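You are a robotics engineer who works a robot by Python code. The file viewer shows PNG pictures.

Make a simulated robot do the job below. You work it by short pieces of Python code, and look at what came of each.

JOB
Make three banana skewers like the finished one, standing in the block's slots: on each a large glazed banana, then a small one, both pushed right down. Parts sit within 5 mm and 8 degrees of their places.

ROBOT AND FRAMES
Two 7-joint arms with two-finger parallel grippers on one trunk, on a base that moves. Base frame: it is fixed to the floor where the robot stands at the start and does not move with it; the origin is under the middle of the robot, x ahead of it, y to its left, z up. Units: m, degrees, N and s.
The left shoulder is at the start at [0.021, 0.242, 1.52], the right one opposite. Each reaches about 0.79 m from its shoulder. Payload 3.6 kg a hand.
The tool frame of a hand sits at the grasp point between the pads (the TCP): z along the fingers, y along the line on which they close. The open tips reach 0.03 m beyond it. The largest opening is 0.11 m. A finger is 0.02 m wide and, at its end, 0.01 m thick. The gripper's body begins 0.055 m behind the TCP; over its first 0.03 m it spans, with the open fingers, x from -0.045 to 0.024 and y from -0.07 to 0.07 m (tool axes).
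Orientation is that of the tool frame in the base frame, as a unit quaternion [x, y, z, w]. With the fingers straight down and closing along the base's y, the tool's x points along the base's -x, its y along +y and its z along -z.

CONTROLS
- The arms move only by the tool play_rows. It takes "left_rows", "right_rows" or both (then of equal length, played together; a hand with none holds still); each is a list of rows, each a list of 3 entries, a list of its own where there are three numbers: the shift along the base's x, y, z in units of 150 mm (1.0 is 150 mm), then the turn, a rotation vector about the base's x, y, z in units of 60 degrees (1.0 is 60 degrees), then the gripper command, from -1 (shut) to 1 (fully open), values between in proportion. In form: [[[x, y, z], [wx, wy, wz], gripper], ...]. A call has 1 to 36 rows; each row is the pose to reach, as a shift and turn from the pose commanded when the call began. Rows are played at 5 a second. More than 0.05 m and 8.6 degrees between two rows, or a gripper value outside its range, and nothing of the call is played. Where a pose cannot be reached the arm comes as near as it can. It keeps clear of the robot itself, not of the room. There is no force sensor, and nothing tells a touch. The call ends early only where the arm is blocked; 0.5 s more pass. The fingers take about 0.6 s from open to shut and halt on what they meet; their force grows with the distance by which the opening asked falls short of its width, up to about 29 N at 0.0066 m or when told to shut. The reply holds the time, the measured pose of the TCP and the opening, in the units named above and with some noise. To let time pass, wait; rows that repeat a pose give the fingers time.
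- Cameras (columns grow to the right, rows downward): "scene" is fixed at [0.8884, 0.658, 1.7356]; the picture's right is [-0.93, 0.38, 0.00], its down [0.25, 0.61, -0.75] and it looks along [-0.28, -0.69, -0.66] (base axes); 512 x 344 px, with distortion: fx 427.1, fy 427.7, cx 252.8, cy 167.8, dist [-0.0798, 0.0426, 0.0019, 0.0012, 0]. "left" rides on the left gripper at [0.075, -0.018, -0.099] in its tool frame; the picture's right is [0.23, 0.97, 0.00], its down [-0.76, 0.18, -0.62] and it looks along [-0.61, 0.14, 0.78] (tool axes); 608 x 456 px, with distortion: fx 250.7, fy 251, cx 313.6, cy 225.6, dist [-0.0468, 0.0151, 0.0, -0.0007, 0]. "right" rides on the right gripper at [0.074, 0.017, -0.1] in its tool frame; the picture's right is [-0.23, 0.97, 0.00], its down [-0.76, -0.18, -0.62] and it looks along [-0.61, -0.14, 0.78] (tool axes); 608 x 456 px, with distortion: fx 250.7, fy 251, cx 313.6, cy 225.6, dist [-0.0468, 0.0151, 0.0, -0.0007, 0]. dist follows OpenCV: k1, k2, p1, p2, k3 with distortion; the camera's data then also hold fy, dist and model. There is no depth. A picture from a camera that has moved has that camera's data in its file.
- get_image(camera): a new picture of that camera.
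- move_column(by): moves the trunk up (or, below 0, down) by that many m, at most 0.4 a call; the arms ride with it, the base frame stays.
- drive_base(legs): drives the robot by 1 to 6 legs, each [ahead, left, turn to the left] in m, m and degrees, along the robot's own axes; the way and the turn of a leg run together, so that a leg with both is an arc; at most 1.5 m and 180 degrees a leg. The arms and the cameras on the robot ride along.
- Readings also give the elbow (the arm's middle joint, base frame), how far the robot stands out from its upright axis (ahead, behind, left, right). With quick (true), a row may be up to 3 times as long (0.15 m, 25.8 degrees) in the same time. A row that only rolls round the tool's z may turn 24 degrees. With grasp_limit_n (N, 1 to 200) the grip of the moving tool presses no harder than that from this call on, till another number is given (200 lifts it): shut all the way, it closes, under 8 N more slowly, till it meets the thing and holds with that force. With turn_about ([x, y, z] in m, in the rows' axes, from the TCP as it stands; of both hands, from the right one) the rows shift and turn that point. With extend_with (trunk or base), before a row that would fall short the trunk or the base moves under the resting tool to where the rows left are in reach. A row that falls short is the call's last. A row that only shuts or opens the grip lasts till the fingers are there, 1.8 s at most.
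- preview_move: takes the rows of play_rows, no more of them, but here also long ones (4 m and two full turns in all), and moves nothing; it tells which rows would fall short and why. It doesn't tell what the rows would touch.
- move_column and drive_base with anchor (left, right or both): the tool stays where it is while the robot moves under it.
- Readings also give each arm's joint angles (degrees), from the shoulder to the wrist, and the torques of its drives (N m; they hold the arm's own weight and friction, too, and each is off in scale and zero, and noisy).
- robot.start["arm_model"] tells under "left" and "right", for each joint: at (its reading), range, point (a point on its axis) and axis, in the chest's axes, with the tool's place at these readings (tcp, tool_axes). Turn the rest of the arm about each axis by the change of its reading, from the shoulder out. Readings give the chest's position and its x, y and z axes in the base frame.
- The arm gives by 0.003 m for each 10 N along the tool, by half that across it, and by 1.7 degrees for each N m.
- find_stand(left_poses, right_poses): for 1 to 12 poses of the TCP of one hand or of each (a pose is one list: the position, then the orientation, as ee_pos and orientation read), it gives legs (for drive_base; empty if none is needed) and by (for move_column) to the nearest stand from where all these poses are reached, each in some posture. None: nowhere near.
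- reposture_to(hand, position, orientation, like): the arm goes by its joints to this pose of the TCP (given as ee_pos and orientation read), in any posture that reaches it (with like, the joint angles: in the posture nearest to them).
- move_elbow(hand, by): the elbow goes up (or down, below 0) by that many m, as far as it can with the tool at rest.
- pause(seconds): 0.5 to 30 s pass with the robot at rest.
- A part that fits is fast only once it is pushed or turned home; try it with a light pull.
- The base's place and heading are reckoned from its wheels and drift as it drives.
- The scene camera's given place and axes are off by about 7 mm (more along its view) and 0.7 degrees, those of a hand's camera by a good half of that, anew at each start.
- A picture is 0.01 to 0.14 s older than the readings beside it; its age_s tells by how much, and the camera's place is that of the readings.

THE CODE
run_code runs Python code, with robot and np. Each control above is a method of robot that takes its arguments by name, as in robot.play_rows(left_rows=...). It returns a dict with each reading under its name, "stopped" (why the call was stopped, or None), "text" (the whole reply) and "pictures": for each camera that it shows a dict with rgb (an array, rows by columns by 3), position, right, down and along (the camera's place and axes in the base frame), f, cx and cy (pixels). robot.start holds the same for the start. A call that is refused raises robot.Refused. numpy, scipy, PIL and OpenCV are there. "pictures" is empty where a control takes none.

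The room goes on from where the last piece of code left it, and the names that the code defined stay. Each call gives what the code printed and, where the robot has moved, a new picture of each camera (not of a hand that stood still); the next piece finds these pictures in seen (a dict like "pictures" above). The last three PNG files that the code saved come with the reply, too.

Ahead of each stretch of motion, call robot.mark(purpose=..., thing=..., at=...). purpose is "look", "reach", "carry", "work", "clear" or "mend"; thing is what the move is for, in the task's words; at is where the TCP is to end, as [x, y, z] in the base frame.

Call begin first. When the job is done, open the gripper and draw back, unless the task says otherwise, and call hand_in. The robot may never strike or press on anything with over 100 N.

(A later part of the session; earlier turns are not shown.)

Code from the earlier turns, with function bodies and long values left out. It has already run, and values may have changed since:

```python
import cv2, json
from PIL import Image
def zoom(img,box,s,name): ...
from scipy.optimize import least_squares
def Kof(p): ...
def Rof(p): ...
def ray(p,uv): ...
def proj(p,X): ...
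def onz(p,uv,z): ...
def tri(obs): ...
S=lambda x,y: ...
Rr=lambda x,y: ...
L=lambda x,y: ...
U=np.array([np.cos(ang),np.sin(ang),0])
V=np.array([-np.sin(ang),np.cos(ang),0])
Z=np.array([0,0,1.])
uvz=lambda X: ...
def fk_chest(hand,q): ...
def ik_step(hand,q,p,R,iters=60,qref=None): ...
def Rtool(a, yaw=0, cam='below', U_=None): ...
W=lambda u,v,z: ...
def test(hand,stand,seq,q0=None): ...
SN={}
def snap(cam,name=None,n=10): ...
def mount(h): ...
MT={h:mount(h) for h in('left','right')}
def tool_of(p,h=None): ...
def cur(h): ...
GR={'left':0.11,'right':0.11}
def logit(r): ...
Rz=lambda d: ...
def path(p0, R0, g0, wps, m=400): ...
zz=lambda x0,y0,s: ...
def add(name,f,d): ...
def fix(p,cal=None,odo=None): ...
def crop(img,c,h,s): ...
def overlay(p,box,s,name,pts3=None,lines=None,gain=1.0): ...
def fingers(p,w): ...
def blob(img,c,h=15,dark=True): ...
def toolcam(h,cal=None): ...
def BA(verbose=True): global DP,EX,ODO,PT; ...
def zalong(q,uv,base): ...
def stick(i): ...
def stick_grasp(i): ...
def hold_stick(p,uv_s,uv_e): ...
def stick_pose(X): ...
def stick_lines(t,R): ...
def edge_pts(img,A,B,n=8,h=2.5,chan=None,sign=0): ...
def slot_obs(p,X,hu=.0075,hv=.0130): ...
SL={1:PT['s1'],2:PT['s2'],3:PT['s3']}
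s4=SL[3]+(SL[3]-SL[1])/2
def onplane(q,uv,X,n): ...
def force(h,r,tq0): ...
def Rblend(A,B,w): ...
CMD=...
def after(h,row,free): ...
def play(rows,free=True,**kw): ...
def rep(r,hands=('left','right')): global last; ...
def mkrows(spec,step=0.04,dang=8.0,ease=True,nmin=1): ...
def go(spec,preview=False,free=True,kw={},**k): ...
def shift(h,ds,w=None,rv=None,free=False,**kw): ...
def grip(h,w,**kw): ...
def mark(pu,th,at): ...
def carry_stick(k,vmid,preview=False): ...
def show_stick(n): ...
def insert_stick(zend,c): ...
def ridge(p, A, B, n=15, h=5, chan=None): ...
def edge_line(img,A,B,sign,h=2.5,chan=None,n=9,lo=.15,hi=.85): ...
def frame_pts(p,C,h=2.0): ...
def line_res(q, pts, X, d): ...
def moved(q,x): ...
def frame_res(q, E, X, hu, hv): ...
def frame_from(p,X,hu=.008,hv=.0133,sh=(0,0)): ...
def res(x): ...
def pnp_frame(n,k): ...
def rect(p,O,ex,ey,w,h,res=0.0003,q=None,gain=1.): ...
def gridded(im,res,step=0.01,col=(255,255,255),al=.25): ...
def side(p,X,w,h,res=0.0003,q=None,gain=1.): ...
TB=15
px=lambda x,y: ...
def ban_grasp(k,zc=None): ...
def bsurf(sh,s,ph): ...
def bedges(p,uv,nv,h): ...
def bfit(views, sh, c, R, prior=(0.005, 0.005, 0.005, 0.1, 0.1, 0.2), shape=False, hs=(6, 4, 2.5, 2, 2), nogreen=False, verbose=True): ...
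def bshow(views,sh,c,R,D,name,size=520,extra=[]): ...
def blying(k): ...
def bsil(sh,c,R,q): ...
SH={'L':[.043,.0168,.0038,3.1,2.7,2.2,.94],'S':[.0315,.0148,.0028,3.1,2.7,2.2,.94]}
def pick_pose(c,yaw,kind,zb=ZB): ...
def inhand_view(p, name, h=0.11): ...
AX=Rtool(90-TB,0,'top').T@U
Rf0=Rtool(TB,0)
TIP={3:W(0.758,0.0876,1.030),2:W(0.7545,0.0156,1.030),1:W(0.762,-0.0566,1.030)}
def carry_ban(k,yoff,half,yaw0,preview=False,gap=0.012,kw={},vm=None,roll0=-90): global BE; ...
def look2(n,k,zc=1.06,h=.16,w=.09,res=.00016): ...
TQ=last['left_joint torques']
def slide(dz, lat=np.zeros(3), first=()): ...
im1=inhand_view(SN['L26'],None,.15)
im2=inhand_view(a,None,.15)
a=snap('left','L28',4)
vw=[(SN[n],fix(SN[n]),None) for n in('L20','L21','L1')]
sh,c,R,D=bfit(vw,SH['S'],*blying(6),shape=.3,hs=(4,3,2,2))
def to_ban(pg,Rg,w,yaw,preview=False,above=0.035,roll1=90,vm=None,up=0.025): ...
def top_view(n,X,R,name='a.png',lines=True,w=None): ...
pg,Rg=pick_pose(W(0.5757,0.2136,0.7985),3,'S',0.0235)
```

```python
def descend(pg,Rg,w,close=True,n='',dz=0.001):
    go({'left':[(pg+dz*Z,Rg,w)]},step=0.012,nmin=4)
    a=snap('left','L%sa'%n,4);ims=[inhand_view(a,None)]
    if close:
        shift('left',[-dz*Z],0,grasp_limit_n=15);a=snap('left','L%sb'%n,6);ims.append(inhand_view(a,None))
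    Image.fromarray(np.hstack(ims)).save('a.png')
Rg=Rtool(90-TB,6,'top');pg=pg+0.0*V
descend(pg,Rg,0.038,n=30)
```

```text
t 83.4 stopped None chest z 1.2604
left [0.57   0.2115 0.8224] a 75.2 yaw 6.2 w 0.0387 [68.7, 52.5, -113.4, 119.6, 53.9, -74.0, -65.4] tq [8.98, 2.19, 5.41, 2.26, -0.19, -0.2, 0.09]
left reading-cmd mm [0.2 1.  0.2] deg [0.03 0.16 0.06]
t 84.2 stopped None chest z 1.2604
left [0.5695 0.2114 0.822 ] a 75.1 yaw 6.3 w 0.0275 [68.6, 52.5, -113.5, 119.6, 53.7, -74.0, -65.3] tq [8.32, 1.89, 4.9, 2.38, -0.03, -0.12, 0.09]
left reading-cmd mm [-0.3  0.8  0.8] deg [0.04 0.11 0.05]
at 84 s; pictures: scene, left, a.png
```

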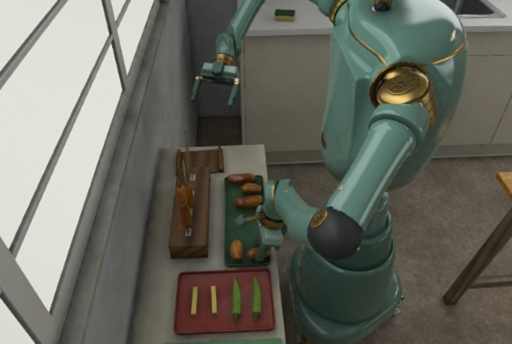

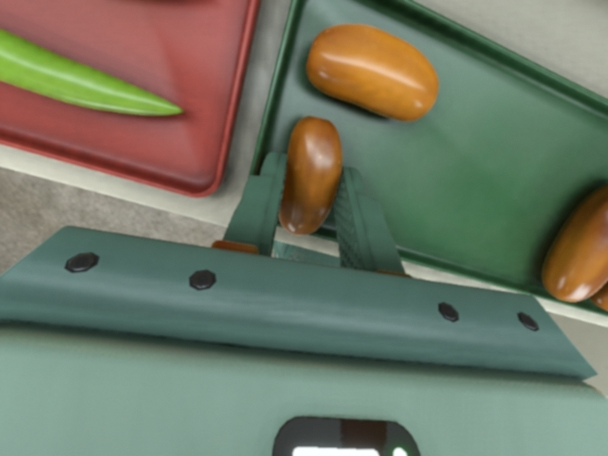

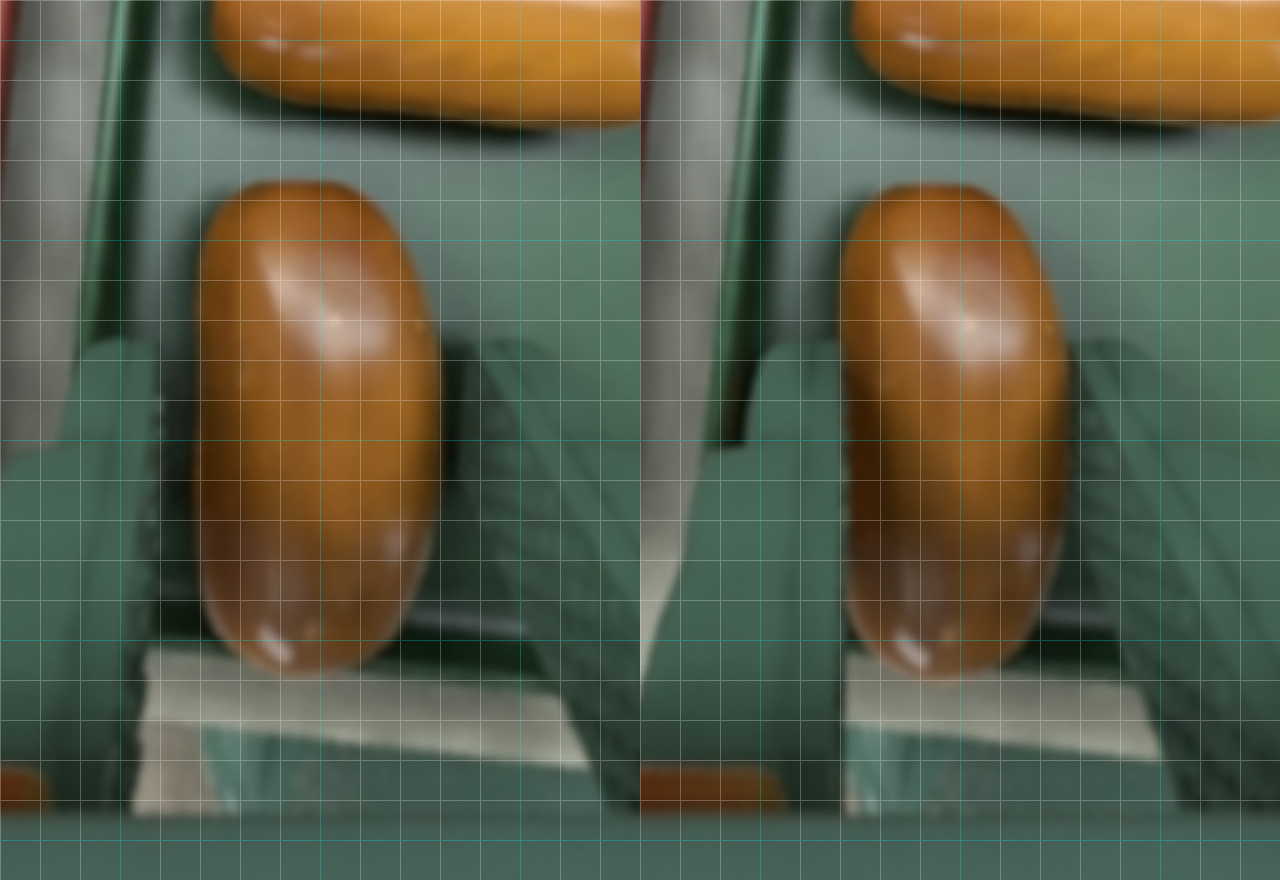

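```python
QR=None
def carry_ban(k,yoff,half,yaw0,zb=0.021,preview=False,gap=0.010,kw={},vm=None,roll0=-90,dl=np.zeros(3)):
    global BE,TQ
    BE=np.array([0,yoff,zb])+half*AX;pf=TIP[k]+gap*Z-Rf0@BE+dl;p0,R0=CMD['left'][:2];a=uvz(p0);b=uvz(pf)
    spec={'left':[(p0+0.05*Z,R0,0),(W(0.625,(a[1]+b[1])/2 if vm is None else vm,1.0),Rtool(45,yaw0/2,'top')@Rz(-90),0,roll0),(pf-0.025*U+0.012*Z,Rf0@Rz(6),0,-84),(pf,Rf0,0,-6)]}
    if preview:
        for p,R in go(spec,preview=True)['left'][::2]: print(uvz(p),uvz(p+R@BE),uvz(p+R@MT['left'][0]))
    else:
        mark('carry','banana',pf);go(spec,kw=kw);TQ=last['left_joint torques']
carry_ban(3,-0.003,0.0315,6,zb=0.0232,preview=True)
carry_ban(3,-0.003,0.0315,6,zb=0.0232,dl=-0.001*V)
look2(31,3)
```

```text
27 rows every row is in reach
[0.5698 0.2107 0.8447] [0.6068 0.2176 0.8223] [0.6139 0.2327 0.9603]
[0.5739 0.2058 0.9143] [0.6108 0.2165 0.8933] [0.6095 0.2364 1.0309]
[0.5825 0.1958 0.9402] [0.6179 0.2136 0.9214] [0.5976 0.2423 1.0559]
[0.5914 0.1857 0.9557] [0.6236 0.2096 0.9381] [0.583  0.2449 1.0663]
[0.6005 0.1756 0.9681] [0.6287 0.2039 0.9501] [0.5676 0.2436 1.0685]
[0.6101 0.1654 0.9797] [0.634  0.1964 0.96  ] [0.5533 0.2376 1.0655]
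[0.6204 0.155  0.993 ] [0.6402 0.1868 0.9703] [0.5419 0.2267 1.06  ]
[0.6313 0.1444 1.0112] [0.6483 0.1749 0.9847] [0.5348 0.211  1.0563]
[0.6416 0.1338 1.0318] [0.6578 0.1611 1.0017] [0.5319 0.1916 1.0521]
[0.6525 0.1231 1.0522] [0.6697 0.1458 1.0189] [0.5356 0.1689 1.0472]
[0.666  0.1125 1.0704] [0.6853 0.1289 1.0347] [0.5473 0.143  1.043 ]
[0.6841 0.1018 1.0838] [0.7054 0.1108 1.0467] [0.5666 0.1141 1.041 ]
[0.7085 0.0913 1.0895] [0.7309 0.0922 1.0518] [0.5925 0.0835 1.0418]
[0.7356 0.0906 1.0775] [0.758  0.0876 1.04  ] [0.62   0.0733 1.0313]
t 90.2 stopped None chest z 1.2606
left [0.7344 0.0896 1.0777] a 15.0 yaw 0.1 w 0.0264 [56.6, 35.0, -76.0, 124.6, 17.1, -103.0, 111.4] tq [11.08, 0.4, 6.53, 2.29, -0.98, -0.28, 0.03]
left reading-cmd mm [-1.2  0.   0.2] deg [-0.17 -0.04  0.11]
right of side view [ 0.9554 -0.2952  0.    ] centre px 281.0 499.5
at 90 s; pictures: scene, left, a.png
```

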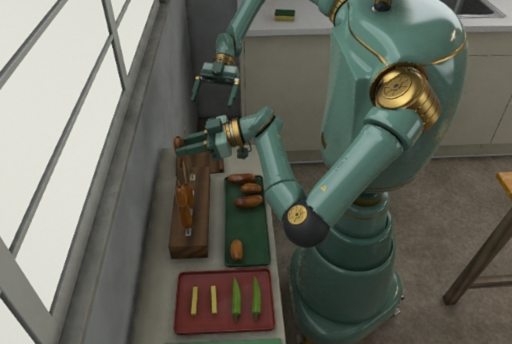

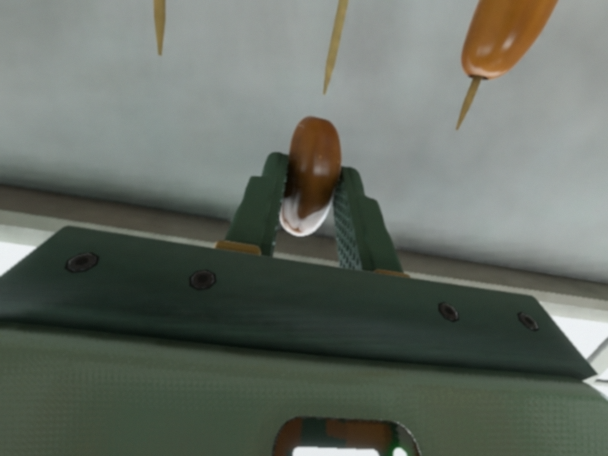

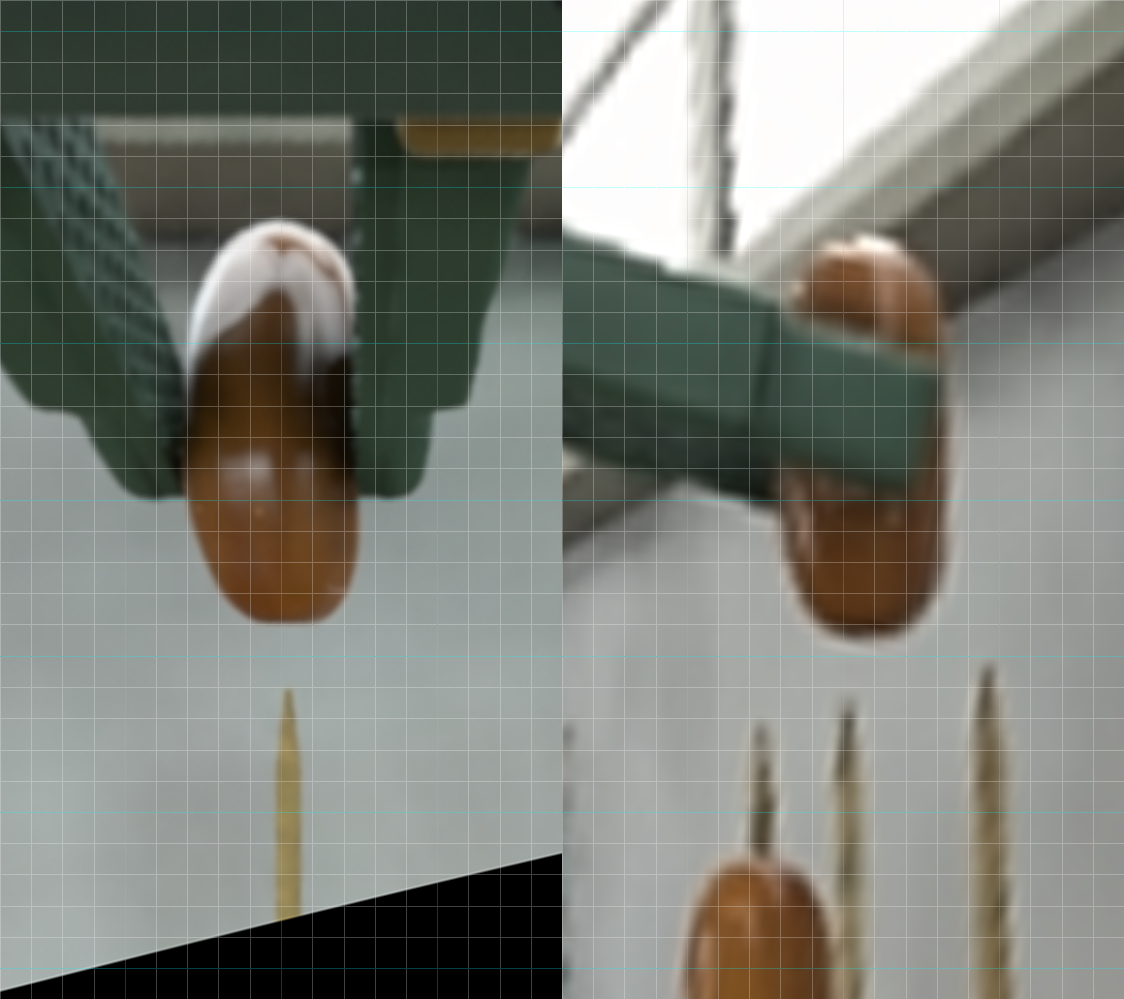

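```python
def start_on(c,th,gap,depth=0.012):
    mark('work',th,CMD['left'][0]+c-(gap+(0.178 if 'large' in th else 0.093))*Z)
    shift('left',[0.75*c-0.2*gap*Z,c-0.55*gap*Z,c-0.9*gap*Z,c-(gap+0.004)*Z,c-(gap+depth)*Z]);print('force',force('left',last,TQ))
start_on(-0.0028*U-0.0004*V,'small banana',0.0107)
look2(32,3,zc=1.04)
```

```text
t 91.5 stopped None chest z 1.2605
left [0.7332 0.0881 1.054 ] a 14.9 yaw 0.0 w 0.0264 [54.4, 34.8, -77.8, 122.7, 12.6, -101.0, 112.5] tq [10.88, 0.79, 6.77, 2.84, -0.83, -0.32, 0.1]
left reading-cmd mm [ 0.6 -1.1 -0.8] deg [ 0.07 -0.06 -0.02]
force [ 2.0257 -0.4915 -0.1106]
right of side view [ 0.9555 -0.295   0.    ] centre px 281.0 499.5
at 92 s; pictures: scene, left, a.png
```

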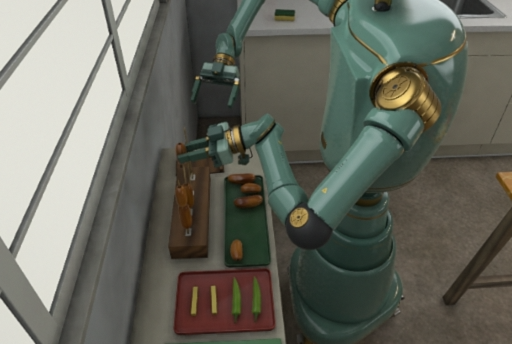

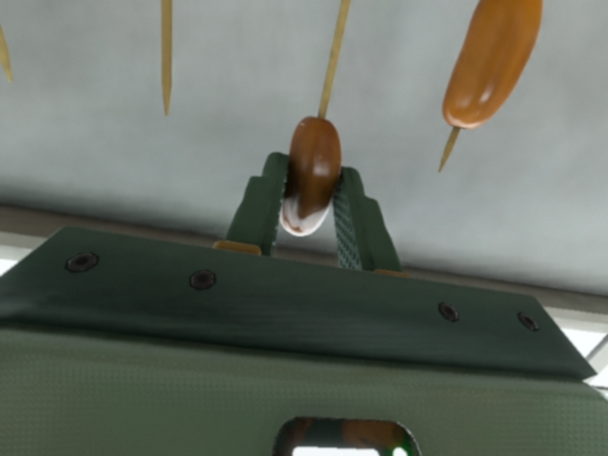

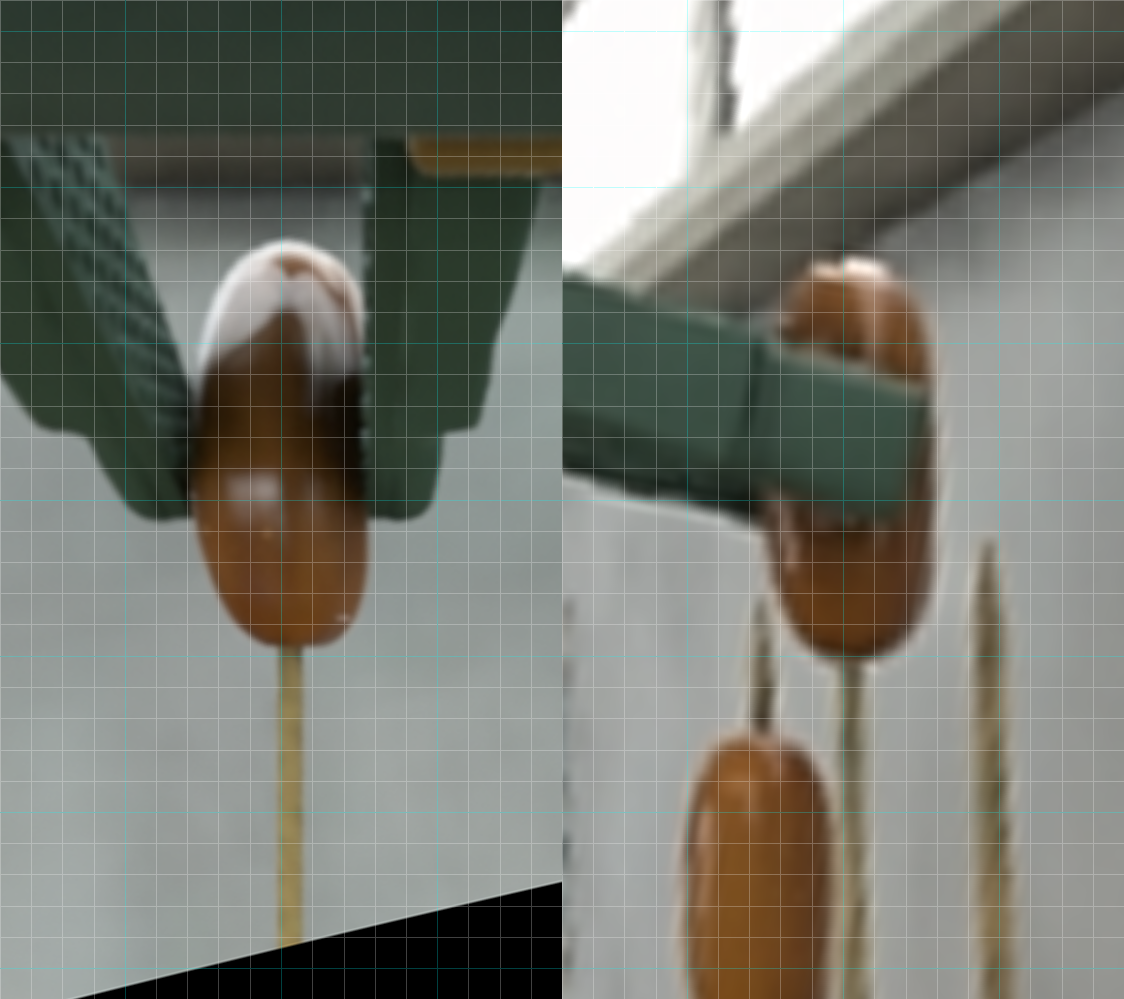

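```python
slide(0.0795,0.002*U+0.0013*V,first=(0.012,))
look2(33,3,zc=0.94,w=.12,h=.22,res=.0002)
```

```text
t 93.2 stopped None chest z 1.2596
left [0.7354 0.0886 0.9782] a 14.6 yaw 0.1 w 0.0265 [50.8, 33.7, -84.7, 112.6, 0.3, -92.8, 118.8] tq [7.91, 0.15, 4.34, 1.96, 0.08, 0.04, 0.13]
left reading-cmd mm [ 0.8 -1.9  2.9] deg [ 0.2  -0.35  0.08]
force [ 3.8206 -0.5325  4.185 ]
right of side view [ 0.9545 -0.2982  0.    ] centre px 300.0 550.0
at 93 s; pictures: scene, left, a.png
```

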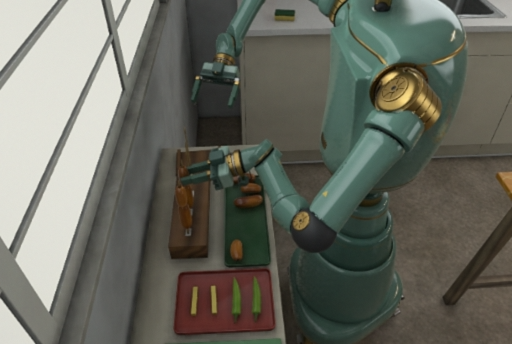

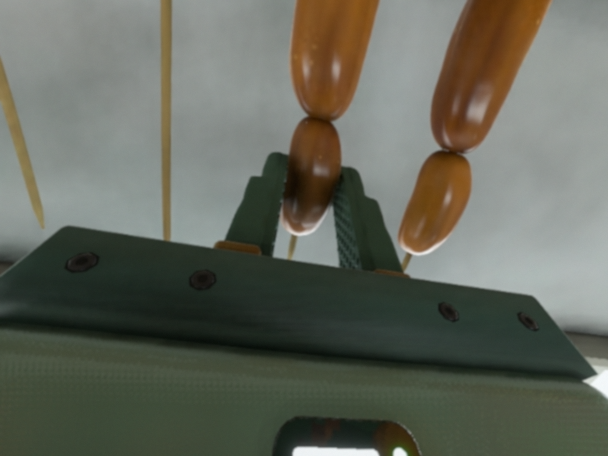

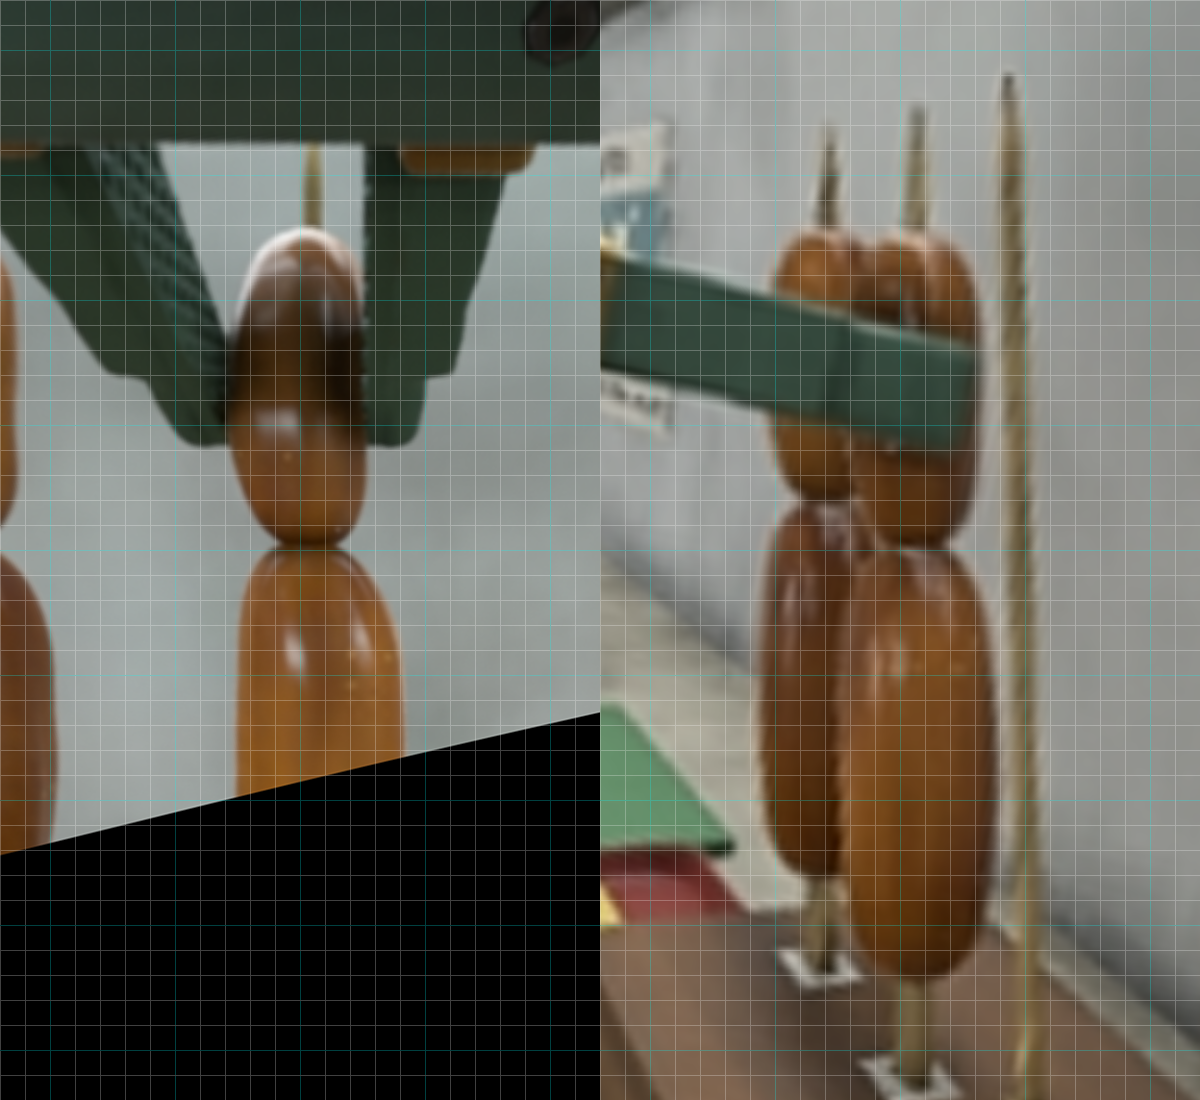

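```python
def release(th,press=0.0,w=0.046):
    if press: shift('left',[-press*Z]);print('force',force('left',last,TQ))
    mark('clear',th,CMD['left'][0]-0.05*U+0.02*Z)
    shift('left',[0.005*Z],w)
release('small banana',0.0025,0.044)
pg,Rg=pick_pose(W(0.5915,0.0192,0.8),8,'L');print(uvz(pg))
to_ban(pg,Rg,0.043,8,True,up=0.003)
to_ban(pg,Rg,0.043,8,up=0.003)
top_view(34,pg+Rg[:,2]*0.021,Rg)
b=snap('right','R34',4);zoom(b['rgb'],(250,20,400,220),5,'b.png')
```

```text
t 93.6 stopped None chest z 1.2596
left [0.7348 0.0885 0.9788] a 14.3 yaw -0.0 w 0.0265 [50.7, 33.8, -84.8, 112.6, -0.2, -92.7, 119.0] tq [6.11, 0.68, 3.02, 1.13, 0.96, 0.49, 0.11]
left reading-cmd mm [ 0.2 -2.   6. ] deg [ 0.01 -0.67 -0.02]
force [ 3.1273 -0.1286  8.7008]
t 94.4 stopped None chest z 1.2598
left [0.735  0.0897 0.979 ] a 15.2 yaw 0.0 w 0.0442 [50.7, 34.0, -84.4, 113.2, 1.0, -92.9, 118.2] tq [10.25, 0.85, 6.34, 3.07, -0.78, -0.43, 0.09]
left reading-cmd mm [ 0.4 -0.8  1.2] deg [ 0.08  0.17 -0.01]
[0.5856 0.0222 0.8203]
26 rows every row is in reach
[0.7107 0.091  0.9794] [0.5952 0.0736 0.9332] [0.5272 0.091  1.0286]
[0.6604 0.0808 0.9772] [0.5419 0.075  0.9357] [0.4798 0.0795 1.0363]
[0.6505 0.0749 0.971 ] [0.529  0.0879 0.9416] [0.4759 0.0716 1.0461]
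[0.6451 0.0704 0.9646] [0.524  0.1014 0.952 ] [0.4781 0.0653 1.0549]
[0.6412 0.0664 0.9577] [0.5248 0.113  0.9657] [0.483  0.0597 1.0627]
[0.6373 0.0623 0.9504] [0.5306 0.1213 0.9809] [0.4891 0.0542 1.0691]
[0.6318 0.0576 0.9421] [0.54   0.1249 0.9954] [0.495  0.0484 1.0737]
[0.6235 0.0518 0.932 ] [0.5512 0.1228 1.0063] [0.4993 0.042  1.0754]
[0.6153 0.0459 0.9198] [0.5661 0.1158 1.0119] [0.5047 0.0359 1.0739]
[0.6074 0.04   0.9057] [0.5831 0.104  1.0111] [0.5113 0.0301 1.0693]
[0.5998 0.034  0.8901] [0.6006 0.0877 1.0036] [0.519  0.0247 1.0618]
[0.5924 0.028  0.873 ] [0.6165 0.0678 0.9898] [0.5276 0.0198 1.0514]
[0.5866 0.0231 0.8581] [0.6272 0.0493 0.9741] [0.5354 0.016  1.0409]
t 100.1 stopped None chest z 1.2605
left [0.5864 0.0211 0.855 ] a 74.9 yaw 7.8 w 0.0431 [72.3, 18.6, -109.2, 109.1, 73.1, -94.0, -42.3] tq [11.25, -0.6, 6.72, 2.06, -0.23, -0.14, 0.1]
left reading-cmd mm [ 0.8 -1.1 -0.3] deg [ 0.02 -0.07 -0.24]
at 100 s; pictures: scene, left, a.png, b.png
```

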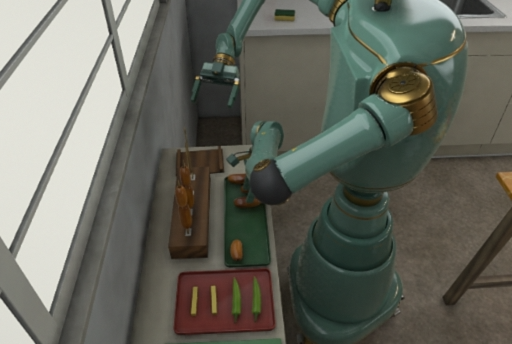

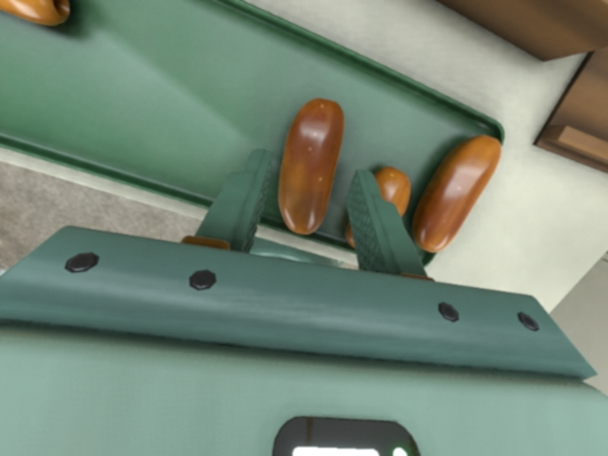

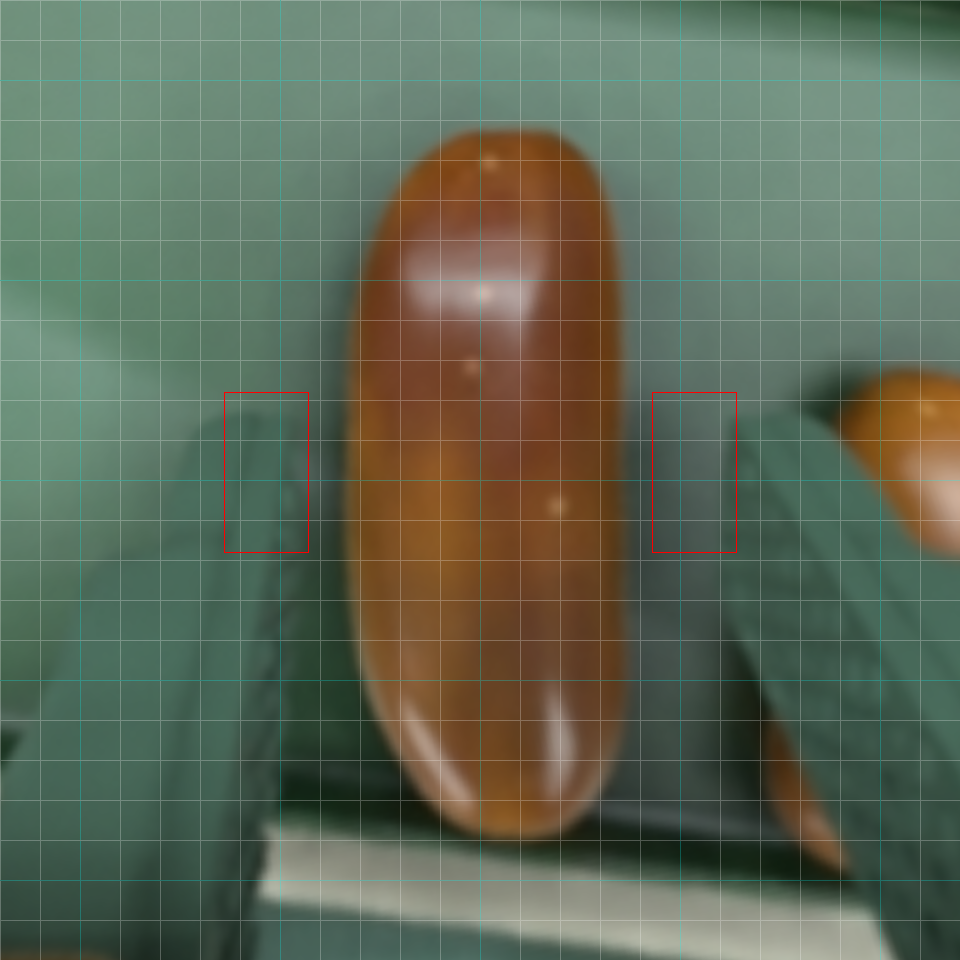

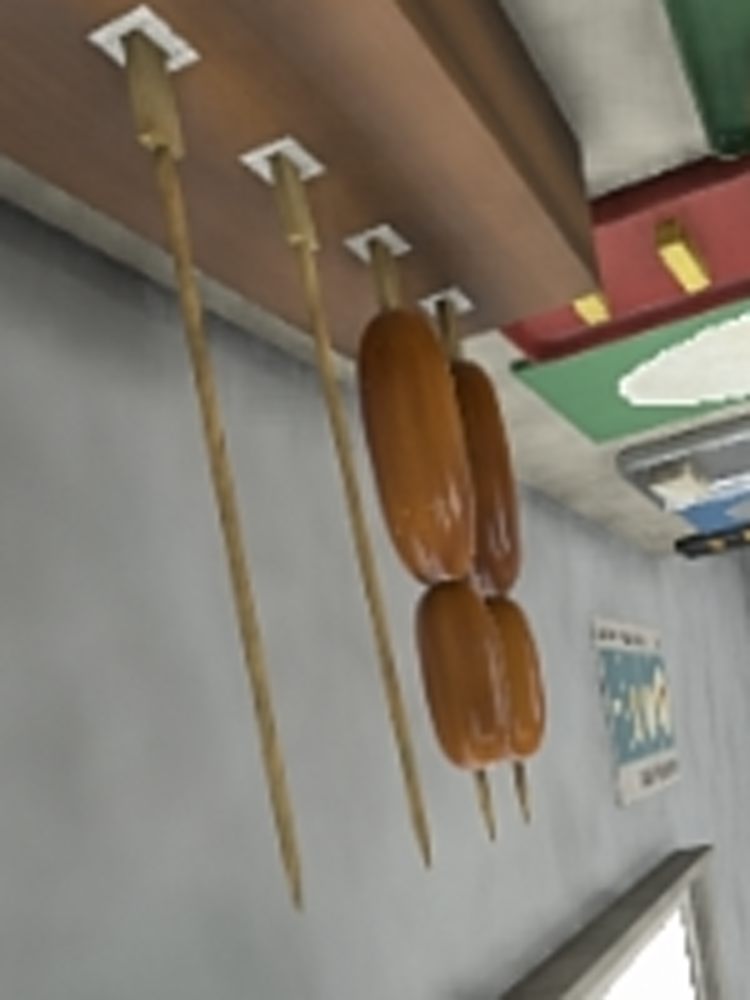

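```python
Rg=Rtool(90-TB,8.5,'top')
descend(pg,Rg,0.043,n=35,dz=0.0)
print(last['left_elbow'],uvz(np.array(last['left_elbow'])))
```

```text
t 101.4 stopped None chest z 1.2605
left [0.5866 0.0233 0.8226] a 75.0 yaw 8.3 w 0.0431 [68.5, 17.8, -110.3, 104.1, 68.2, -90.1, -44.5] tq [11.2, -1.5, 6.34, 2.13, -0.19, -0.21, 0.08]
left reading-cmd mm [1.  1.1 2.3] deg [-0.03  0.03 -0.12]
t 102.6 stopped None chest z 1.2605
left [0.5863 0.0246 0.8212] a 75.0 yaw 8.5 w 0.0309 [68.5, 17.9, -110.3, 104.2, 68.3, -90.0, -44.6] tq [11.19, -1.84, 6.37, 2.22, -0.17, -0.26, 0.08]
left reading-cmd mm [0.6 2.2 0.6] deg [ 0.01 -0.   -0.01]
[0.6023, 0.1012, 1.1118] [0.5391 0.2871 1.1118]
at 103 s; pictures: scene, left, a.png
```

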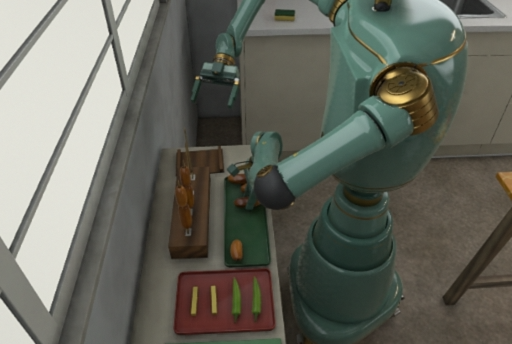

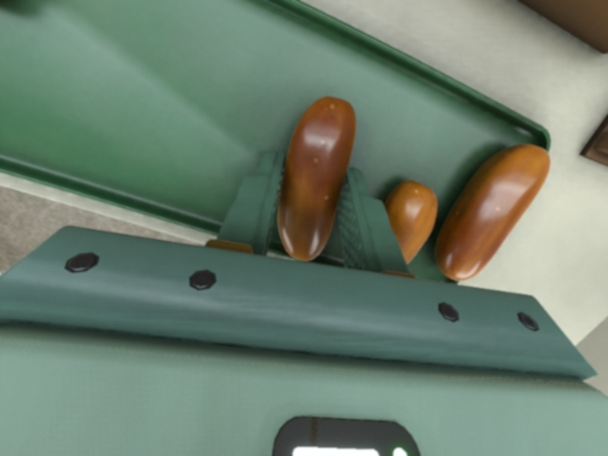

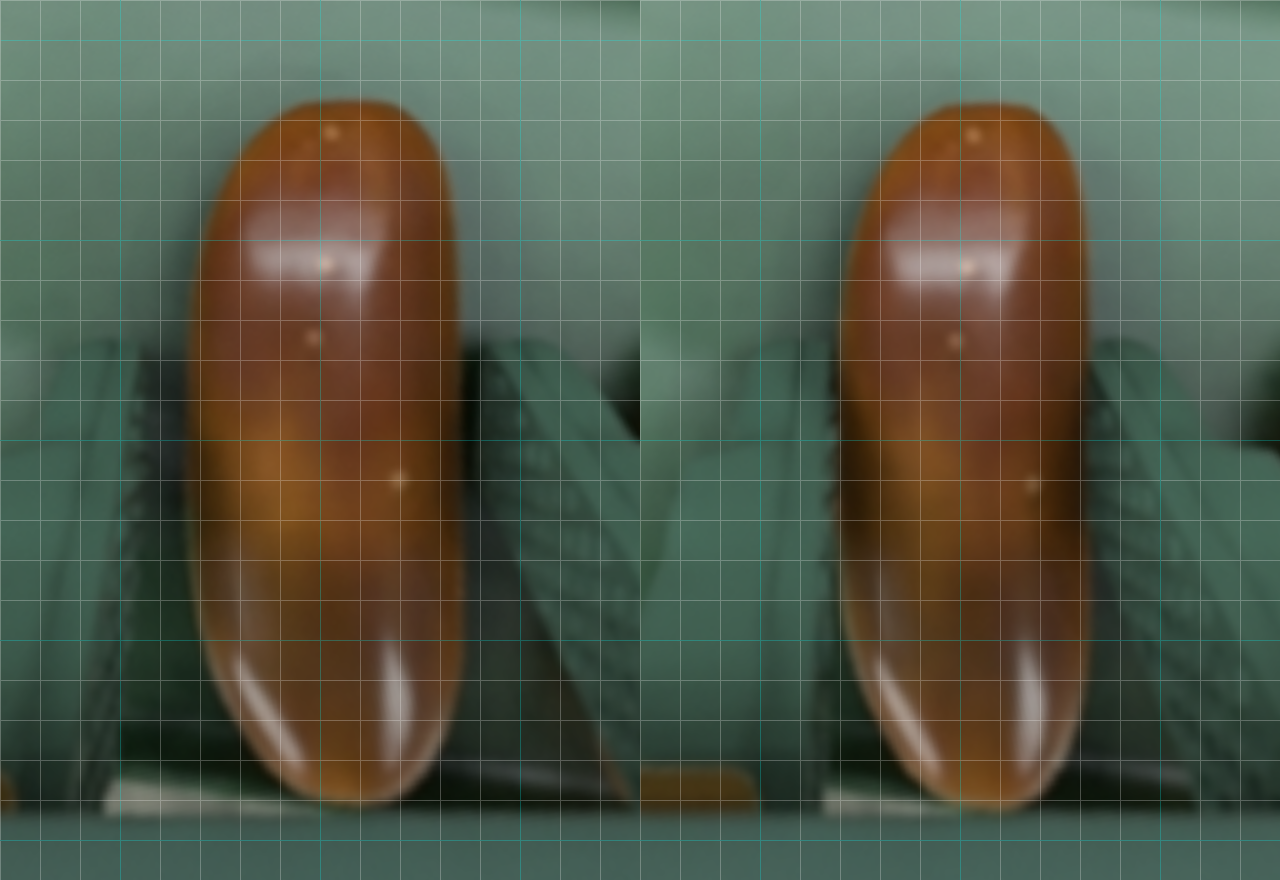

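```python
OBS=SN['R20'];qo=fix(OBS);f=zz(250,20,5)
sl_uv=[f(145,43),f(283,162),f(378,243),f(445,302)]
s=least_squares(lambda y:np.r_[((proj(moved(qo,y),[SL[1],SL[2],SL[3],s4])-np.array(sl_uv))/.3).ravel(),y/np.r_[[.001]*3,[.002]*3]],np.zeros(6),x_scale=.001);print(s.x,s.fun[:8]*.3)
QR=moved(qo,s.x)
for k,(ur,ul) in {2:(f(428,869),[('L32',(166.3,115.5)),('L25',(176.8,135))]),1:(f(298,912),[('L25',(20,100)),('L33',(43,228))])}.items():
    X,e=tri([(QR,ur)]+[(fix(SN[n]),u) for n,u in ul]);print(k,uvz(X),e);TIP[k]=X*[1,1,0]+1.030*Z
def look2(n,k,zc=1.06,h=.16,w=.09,res=.00016):
    a=snap('left','L%s'%n,8);b=snap('right','R%s'%n,8);X=TIP[k]*[1,1,0]+zc*Z
    i1=gridded(rect(a,X,-V,-Z,w,h,res),res,.005);i2,ex=side(b,X,w,h,res,q=QR);i2=gridded(rect(b,X,ex,-Z,w,h,res,q=QR),res,.005)
    Image.fromarray(np.hstack([i1,i2])).save('a.png');print('right of side view',uvz(ex),'centre px',i1.shape[1]/2,i1.shape[0]/2,'elbow',uvz(np.array(last['left_elbow'])))
carry_ban(2,0.0036,0.0425,8.5,zb=0.0225,preview=True)
carry_ban(2,0.0036,0.0425,8.5,zb=0.0225)
look2(36,2)
```

```text
[-0.001  -0.0003 -0.0004  0.0006  0.0006  0.0022] [-0.2089 -0.0616  0.039  -0.1525 -0.0206  0.054   0.392   0.1895]
2 [0.7531 0.0157 1.0302] [array([-0.1, -0.2]), array([-1.2,  0.5]), array([1.2, 0. ])]
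1 [ 0.7625 -0.0565  1.0298] [array([-0.4, -0.2]), array([ 2.4, -1.1]), array([-2. ,  2.2])]
27 rows every row is in reach
[0.5858 0.0224 0.844 ] [0.6341 0.0259 0.8222] [0.6289 0.0463 0.9595]
[0.5884 0.022  0.9135] [0.637  0.0306 0.8938] [0.6228 0.054  1.03  ]
[0.5942 0.0211 0.9392] [0.6413 0.0399 0.9232] [0.6075 0.0682 1.0549]
[0.6003 0.0203 0.9546] [0.6435 0.0479 0.9408] [0.5899 0.0793 1.065 ]
[0.6068 0.0194 0.9669] [0.6445 0.0543 0.9534] [0.5716 0.0864 1.0672]
[0.6137 0.0185 0.9788] [0.6452 0.0585 0.9635] [0.5547 0.0892 1.0644]
[0.6215 0.0176 0.9928] [0.6468 0.0602 0.9736] [0.5411 0.0874 1.0595]
[0.6302 0.0167 1.0124] [0.6506 0.0592 0.9881] [0.5322 0.0813 1.0572]
[0.6387 0.0158 1.0352] [0.6567 0.0558 1.0053] [0.528  0.0719 1.0551]
[0.6485 0.015  1.0581] [0.6664 0.0502 1.0226] [0.5311 0.0595 1.0527]
[0.6614 0.0142 1.0786] [0.6807 0.0424 1.038 ] [0.5424 0.0439 1.0511]
[0.6793 0.0133 1.0939] [0.7006 0.0325 1.0491] [0.5619 0.0253 1.051 ]
[0.7042 0.0121 1.1003] [0.7262 0.0208 1.0527] [0.5882 0.0042 1.0526]
[0.7313 0.0121 1.0883] [0.7531 0.0157 1.04  ] [ 0.6157 -0.0052  1.0422]
t 108.6 stopped None chest z 1.2601
left [0.7326 0.0109 1.0887] a 15.1 yaw -0.3 w 0.0298 [77.2, 21.1, -95.8, 117.9, 35.4, -119.1, 135.1] tq [12.6, -1.32, 7.97, 1.45, -0.91, -0.71, 0.01]
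left reading-cmd mm [ 1.2 -1.2  0.4] deg [ 0.01  0.08 -0.26]
right of side view [ 0.9398 -0.3417  0.    ] centre px 281.0 499.5 elbow [0.5615 0.2976 1.1622]
at 109 s; pictures: scene, left, a.png
```

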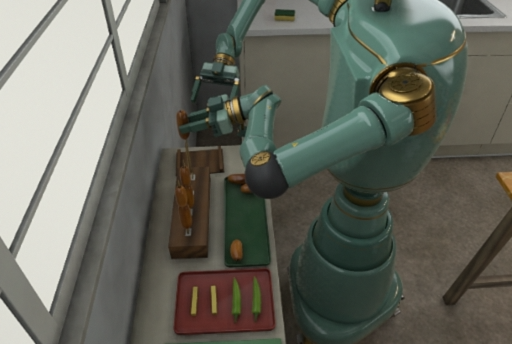

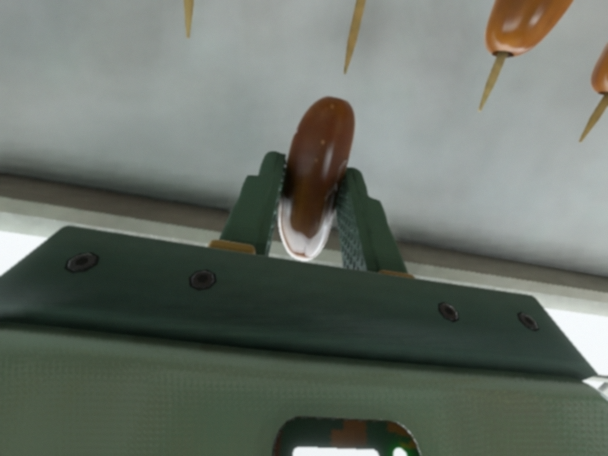

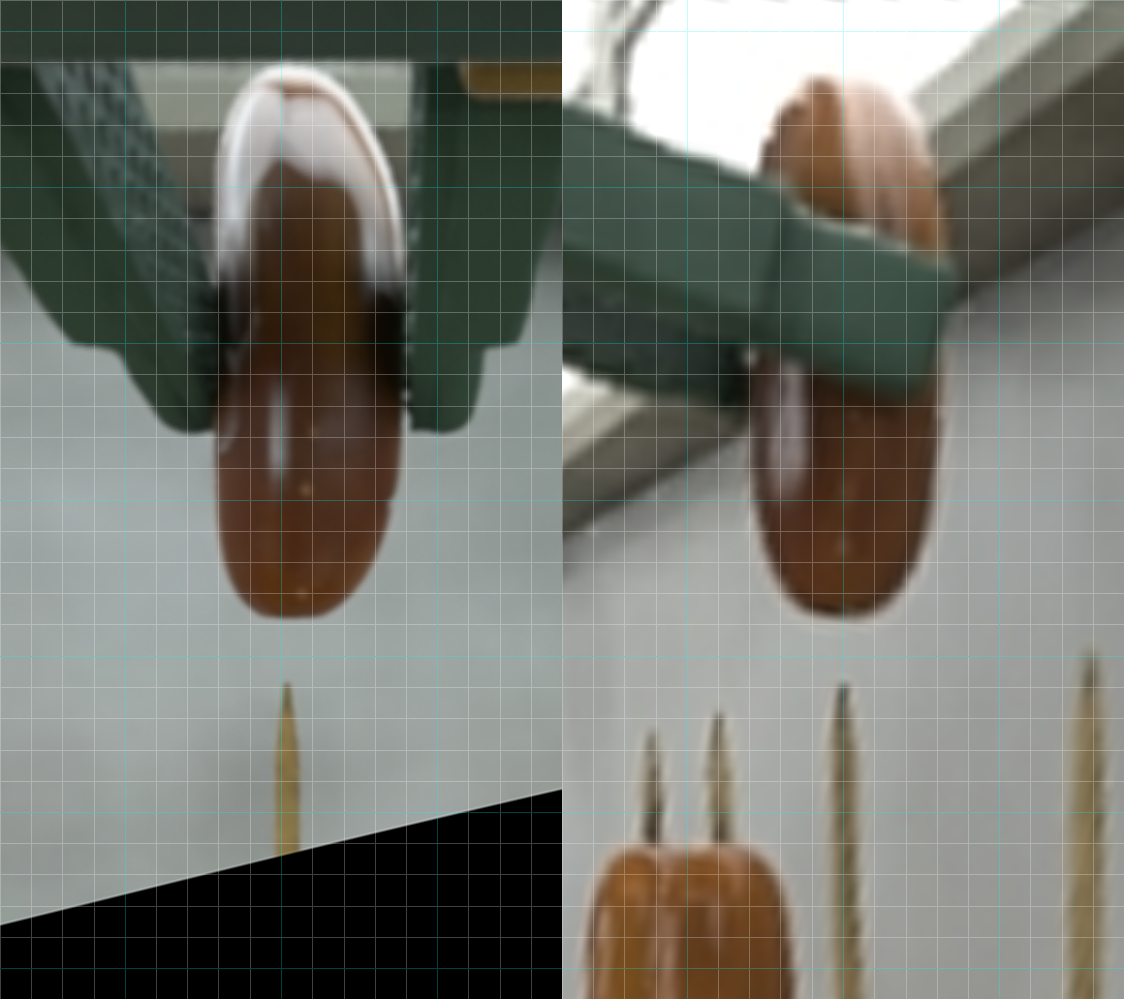

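```python
start_on(0.0004*U,'large banana',0.0107)
look2(37,2,zc=1.04)
```

```text
t 110.4 stopped None chest z 1.2601
left [0.7327 0.0129 1.0644] a 15.1 yaw -0.2 w 0.0298 [75.2, 20.8, -98.0, 115.8, 31.4, -116.8, 135.7] tq [13.02, -0.57, 7.6, 1.4, -0.96, -0.7, 0.05]
left reading-cmd mm [ 0.8  1.  -1.2] deg [-0.08  0.13 -0.18]
force [-0.463  -0.2058  0.1535]
right of side view [ 0.9398 -0.3417  0.    ] centre px 281.0 499.5 elbow [0.5558 0.2995 1.15  ]
at 110 s; pictures: scene, left, a.png
```

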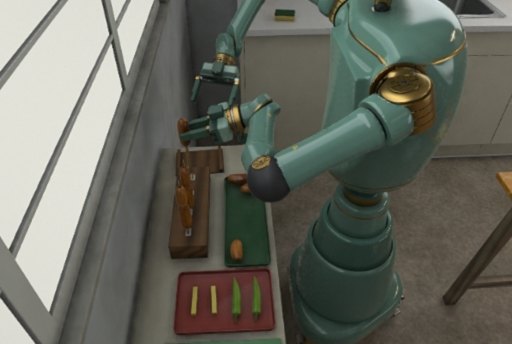

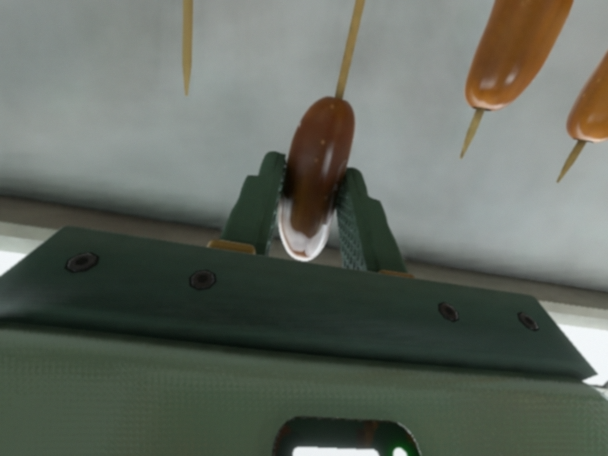

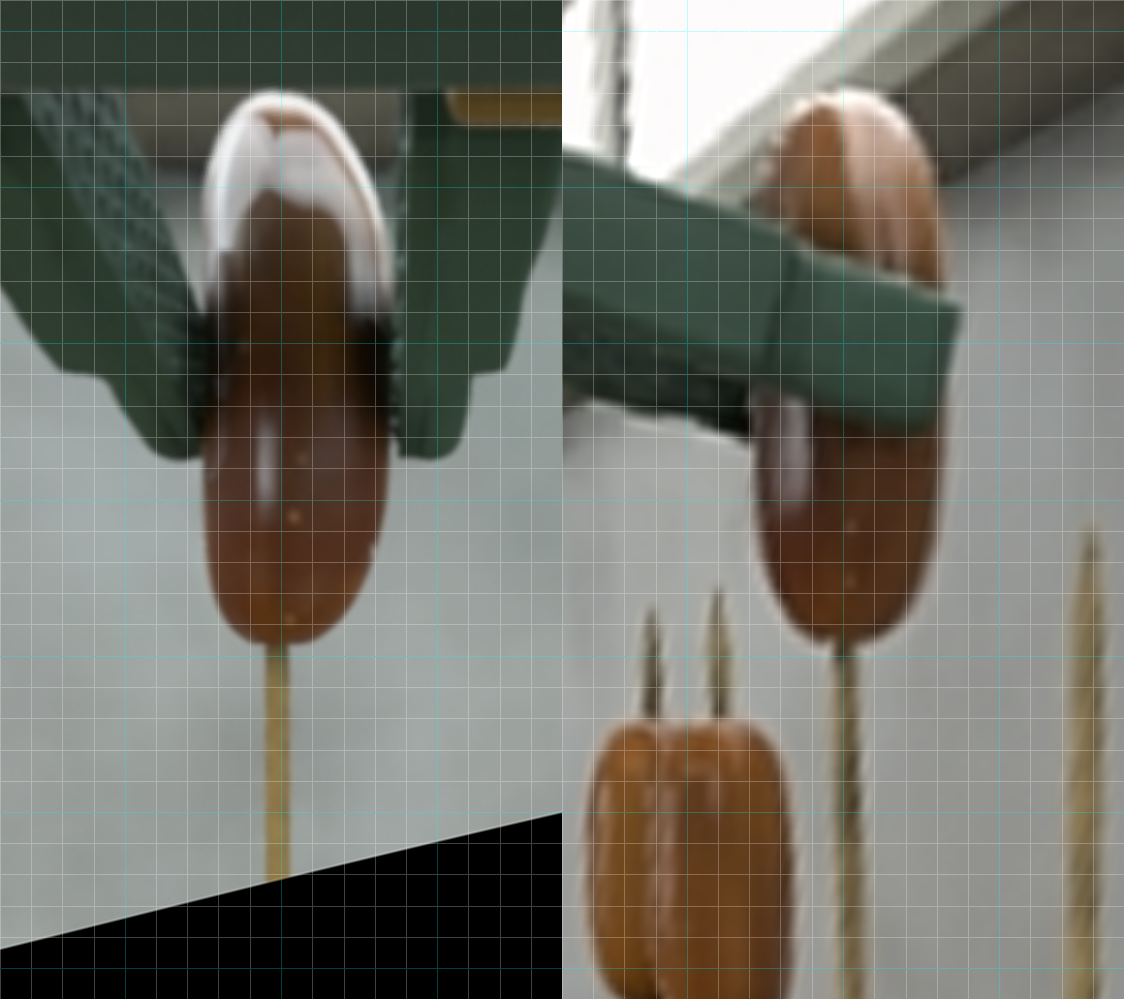

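```python
t=robot.preview_move(left_rows=[[[0,0,-0.167/0.15],[0,0,0],-1]])['text'];print(t);assert 'every row' in t
slide(0.1665,lambda s:0.004*U*min(1,1.5*s),first=(0.012,))
look2(38,2,zc=0.90,w=.12)
```

```text
every row is in reach
t 113.1 stopped None chest z 1.2605
left [0.7352 0.0092 0.9015] a 14.3 yaw -0.1 w 0.0294 [65.2, 13.4, -114.2, 91.2, 12.2, -103.0, 148.3] tq [7.49, -1.95, 3.29, 1.23, 1.05, 1.16, 0.22]
left reading-cmd mm [-0.8 -2.7  2.3] deg [ 0.3  -0.74 -0.13]
force [ 1.351   1.3835 11.39  ]
right of side view [ 0.9398 -0.3417  0.    ] centre px 374.5 499.5 elbow [0.5369 0.2601 1.0964]
at 113 s; pictures: scene, left, a.png
```

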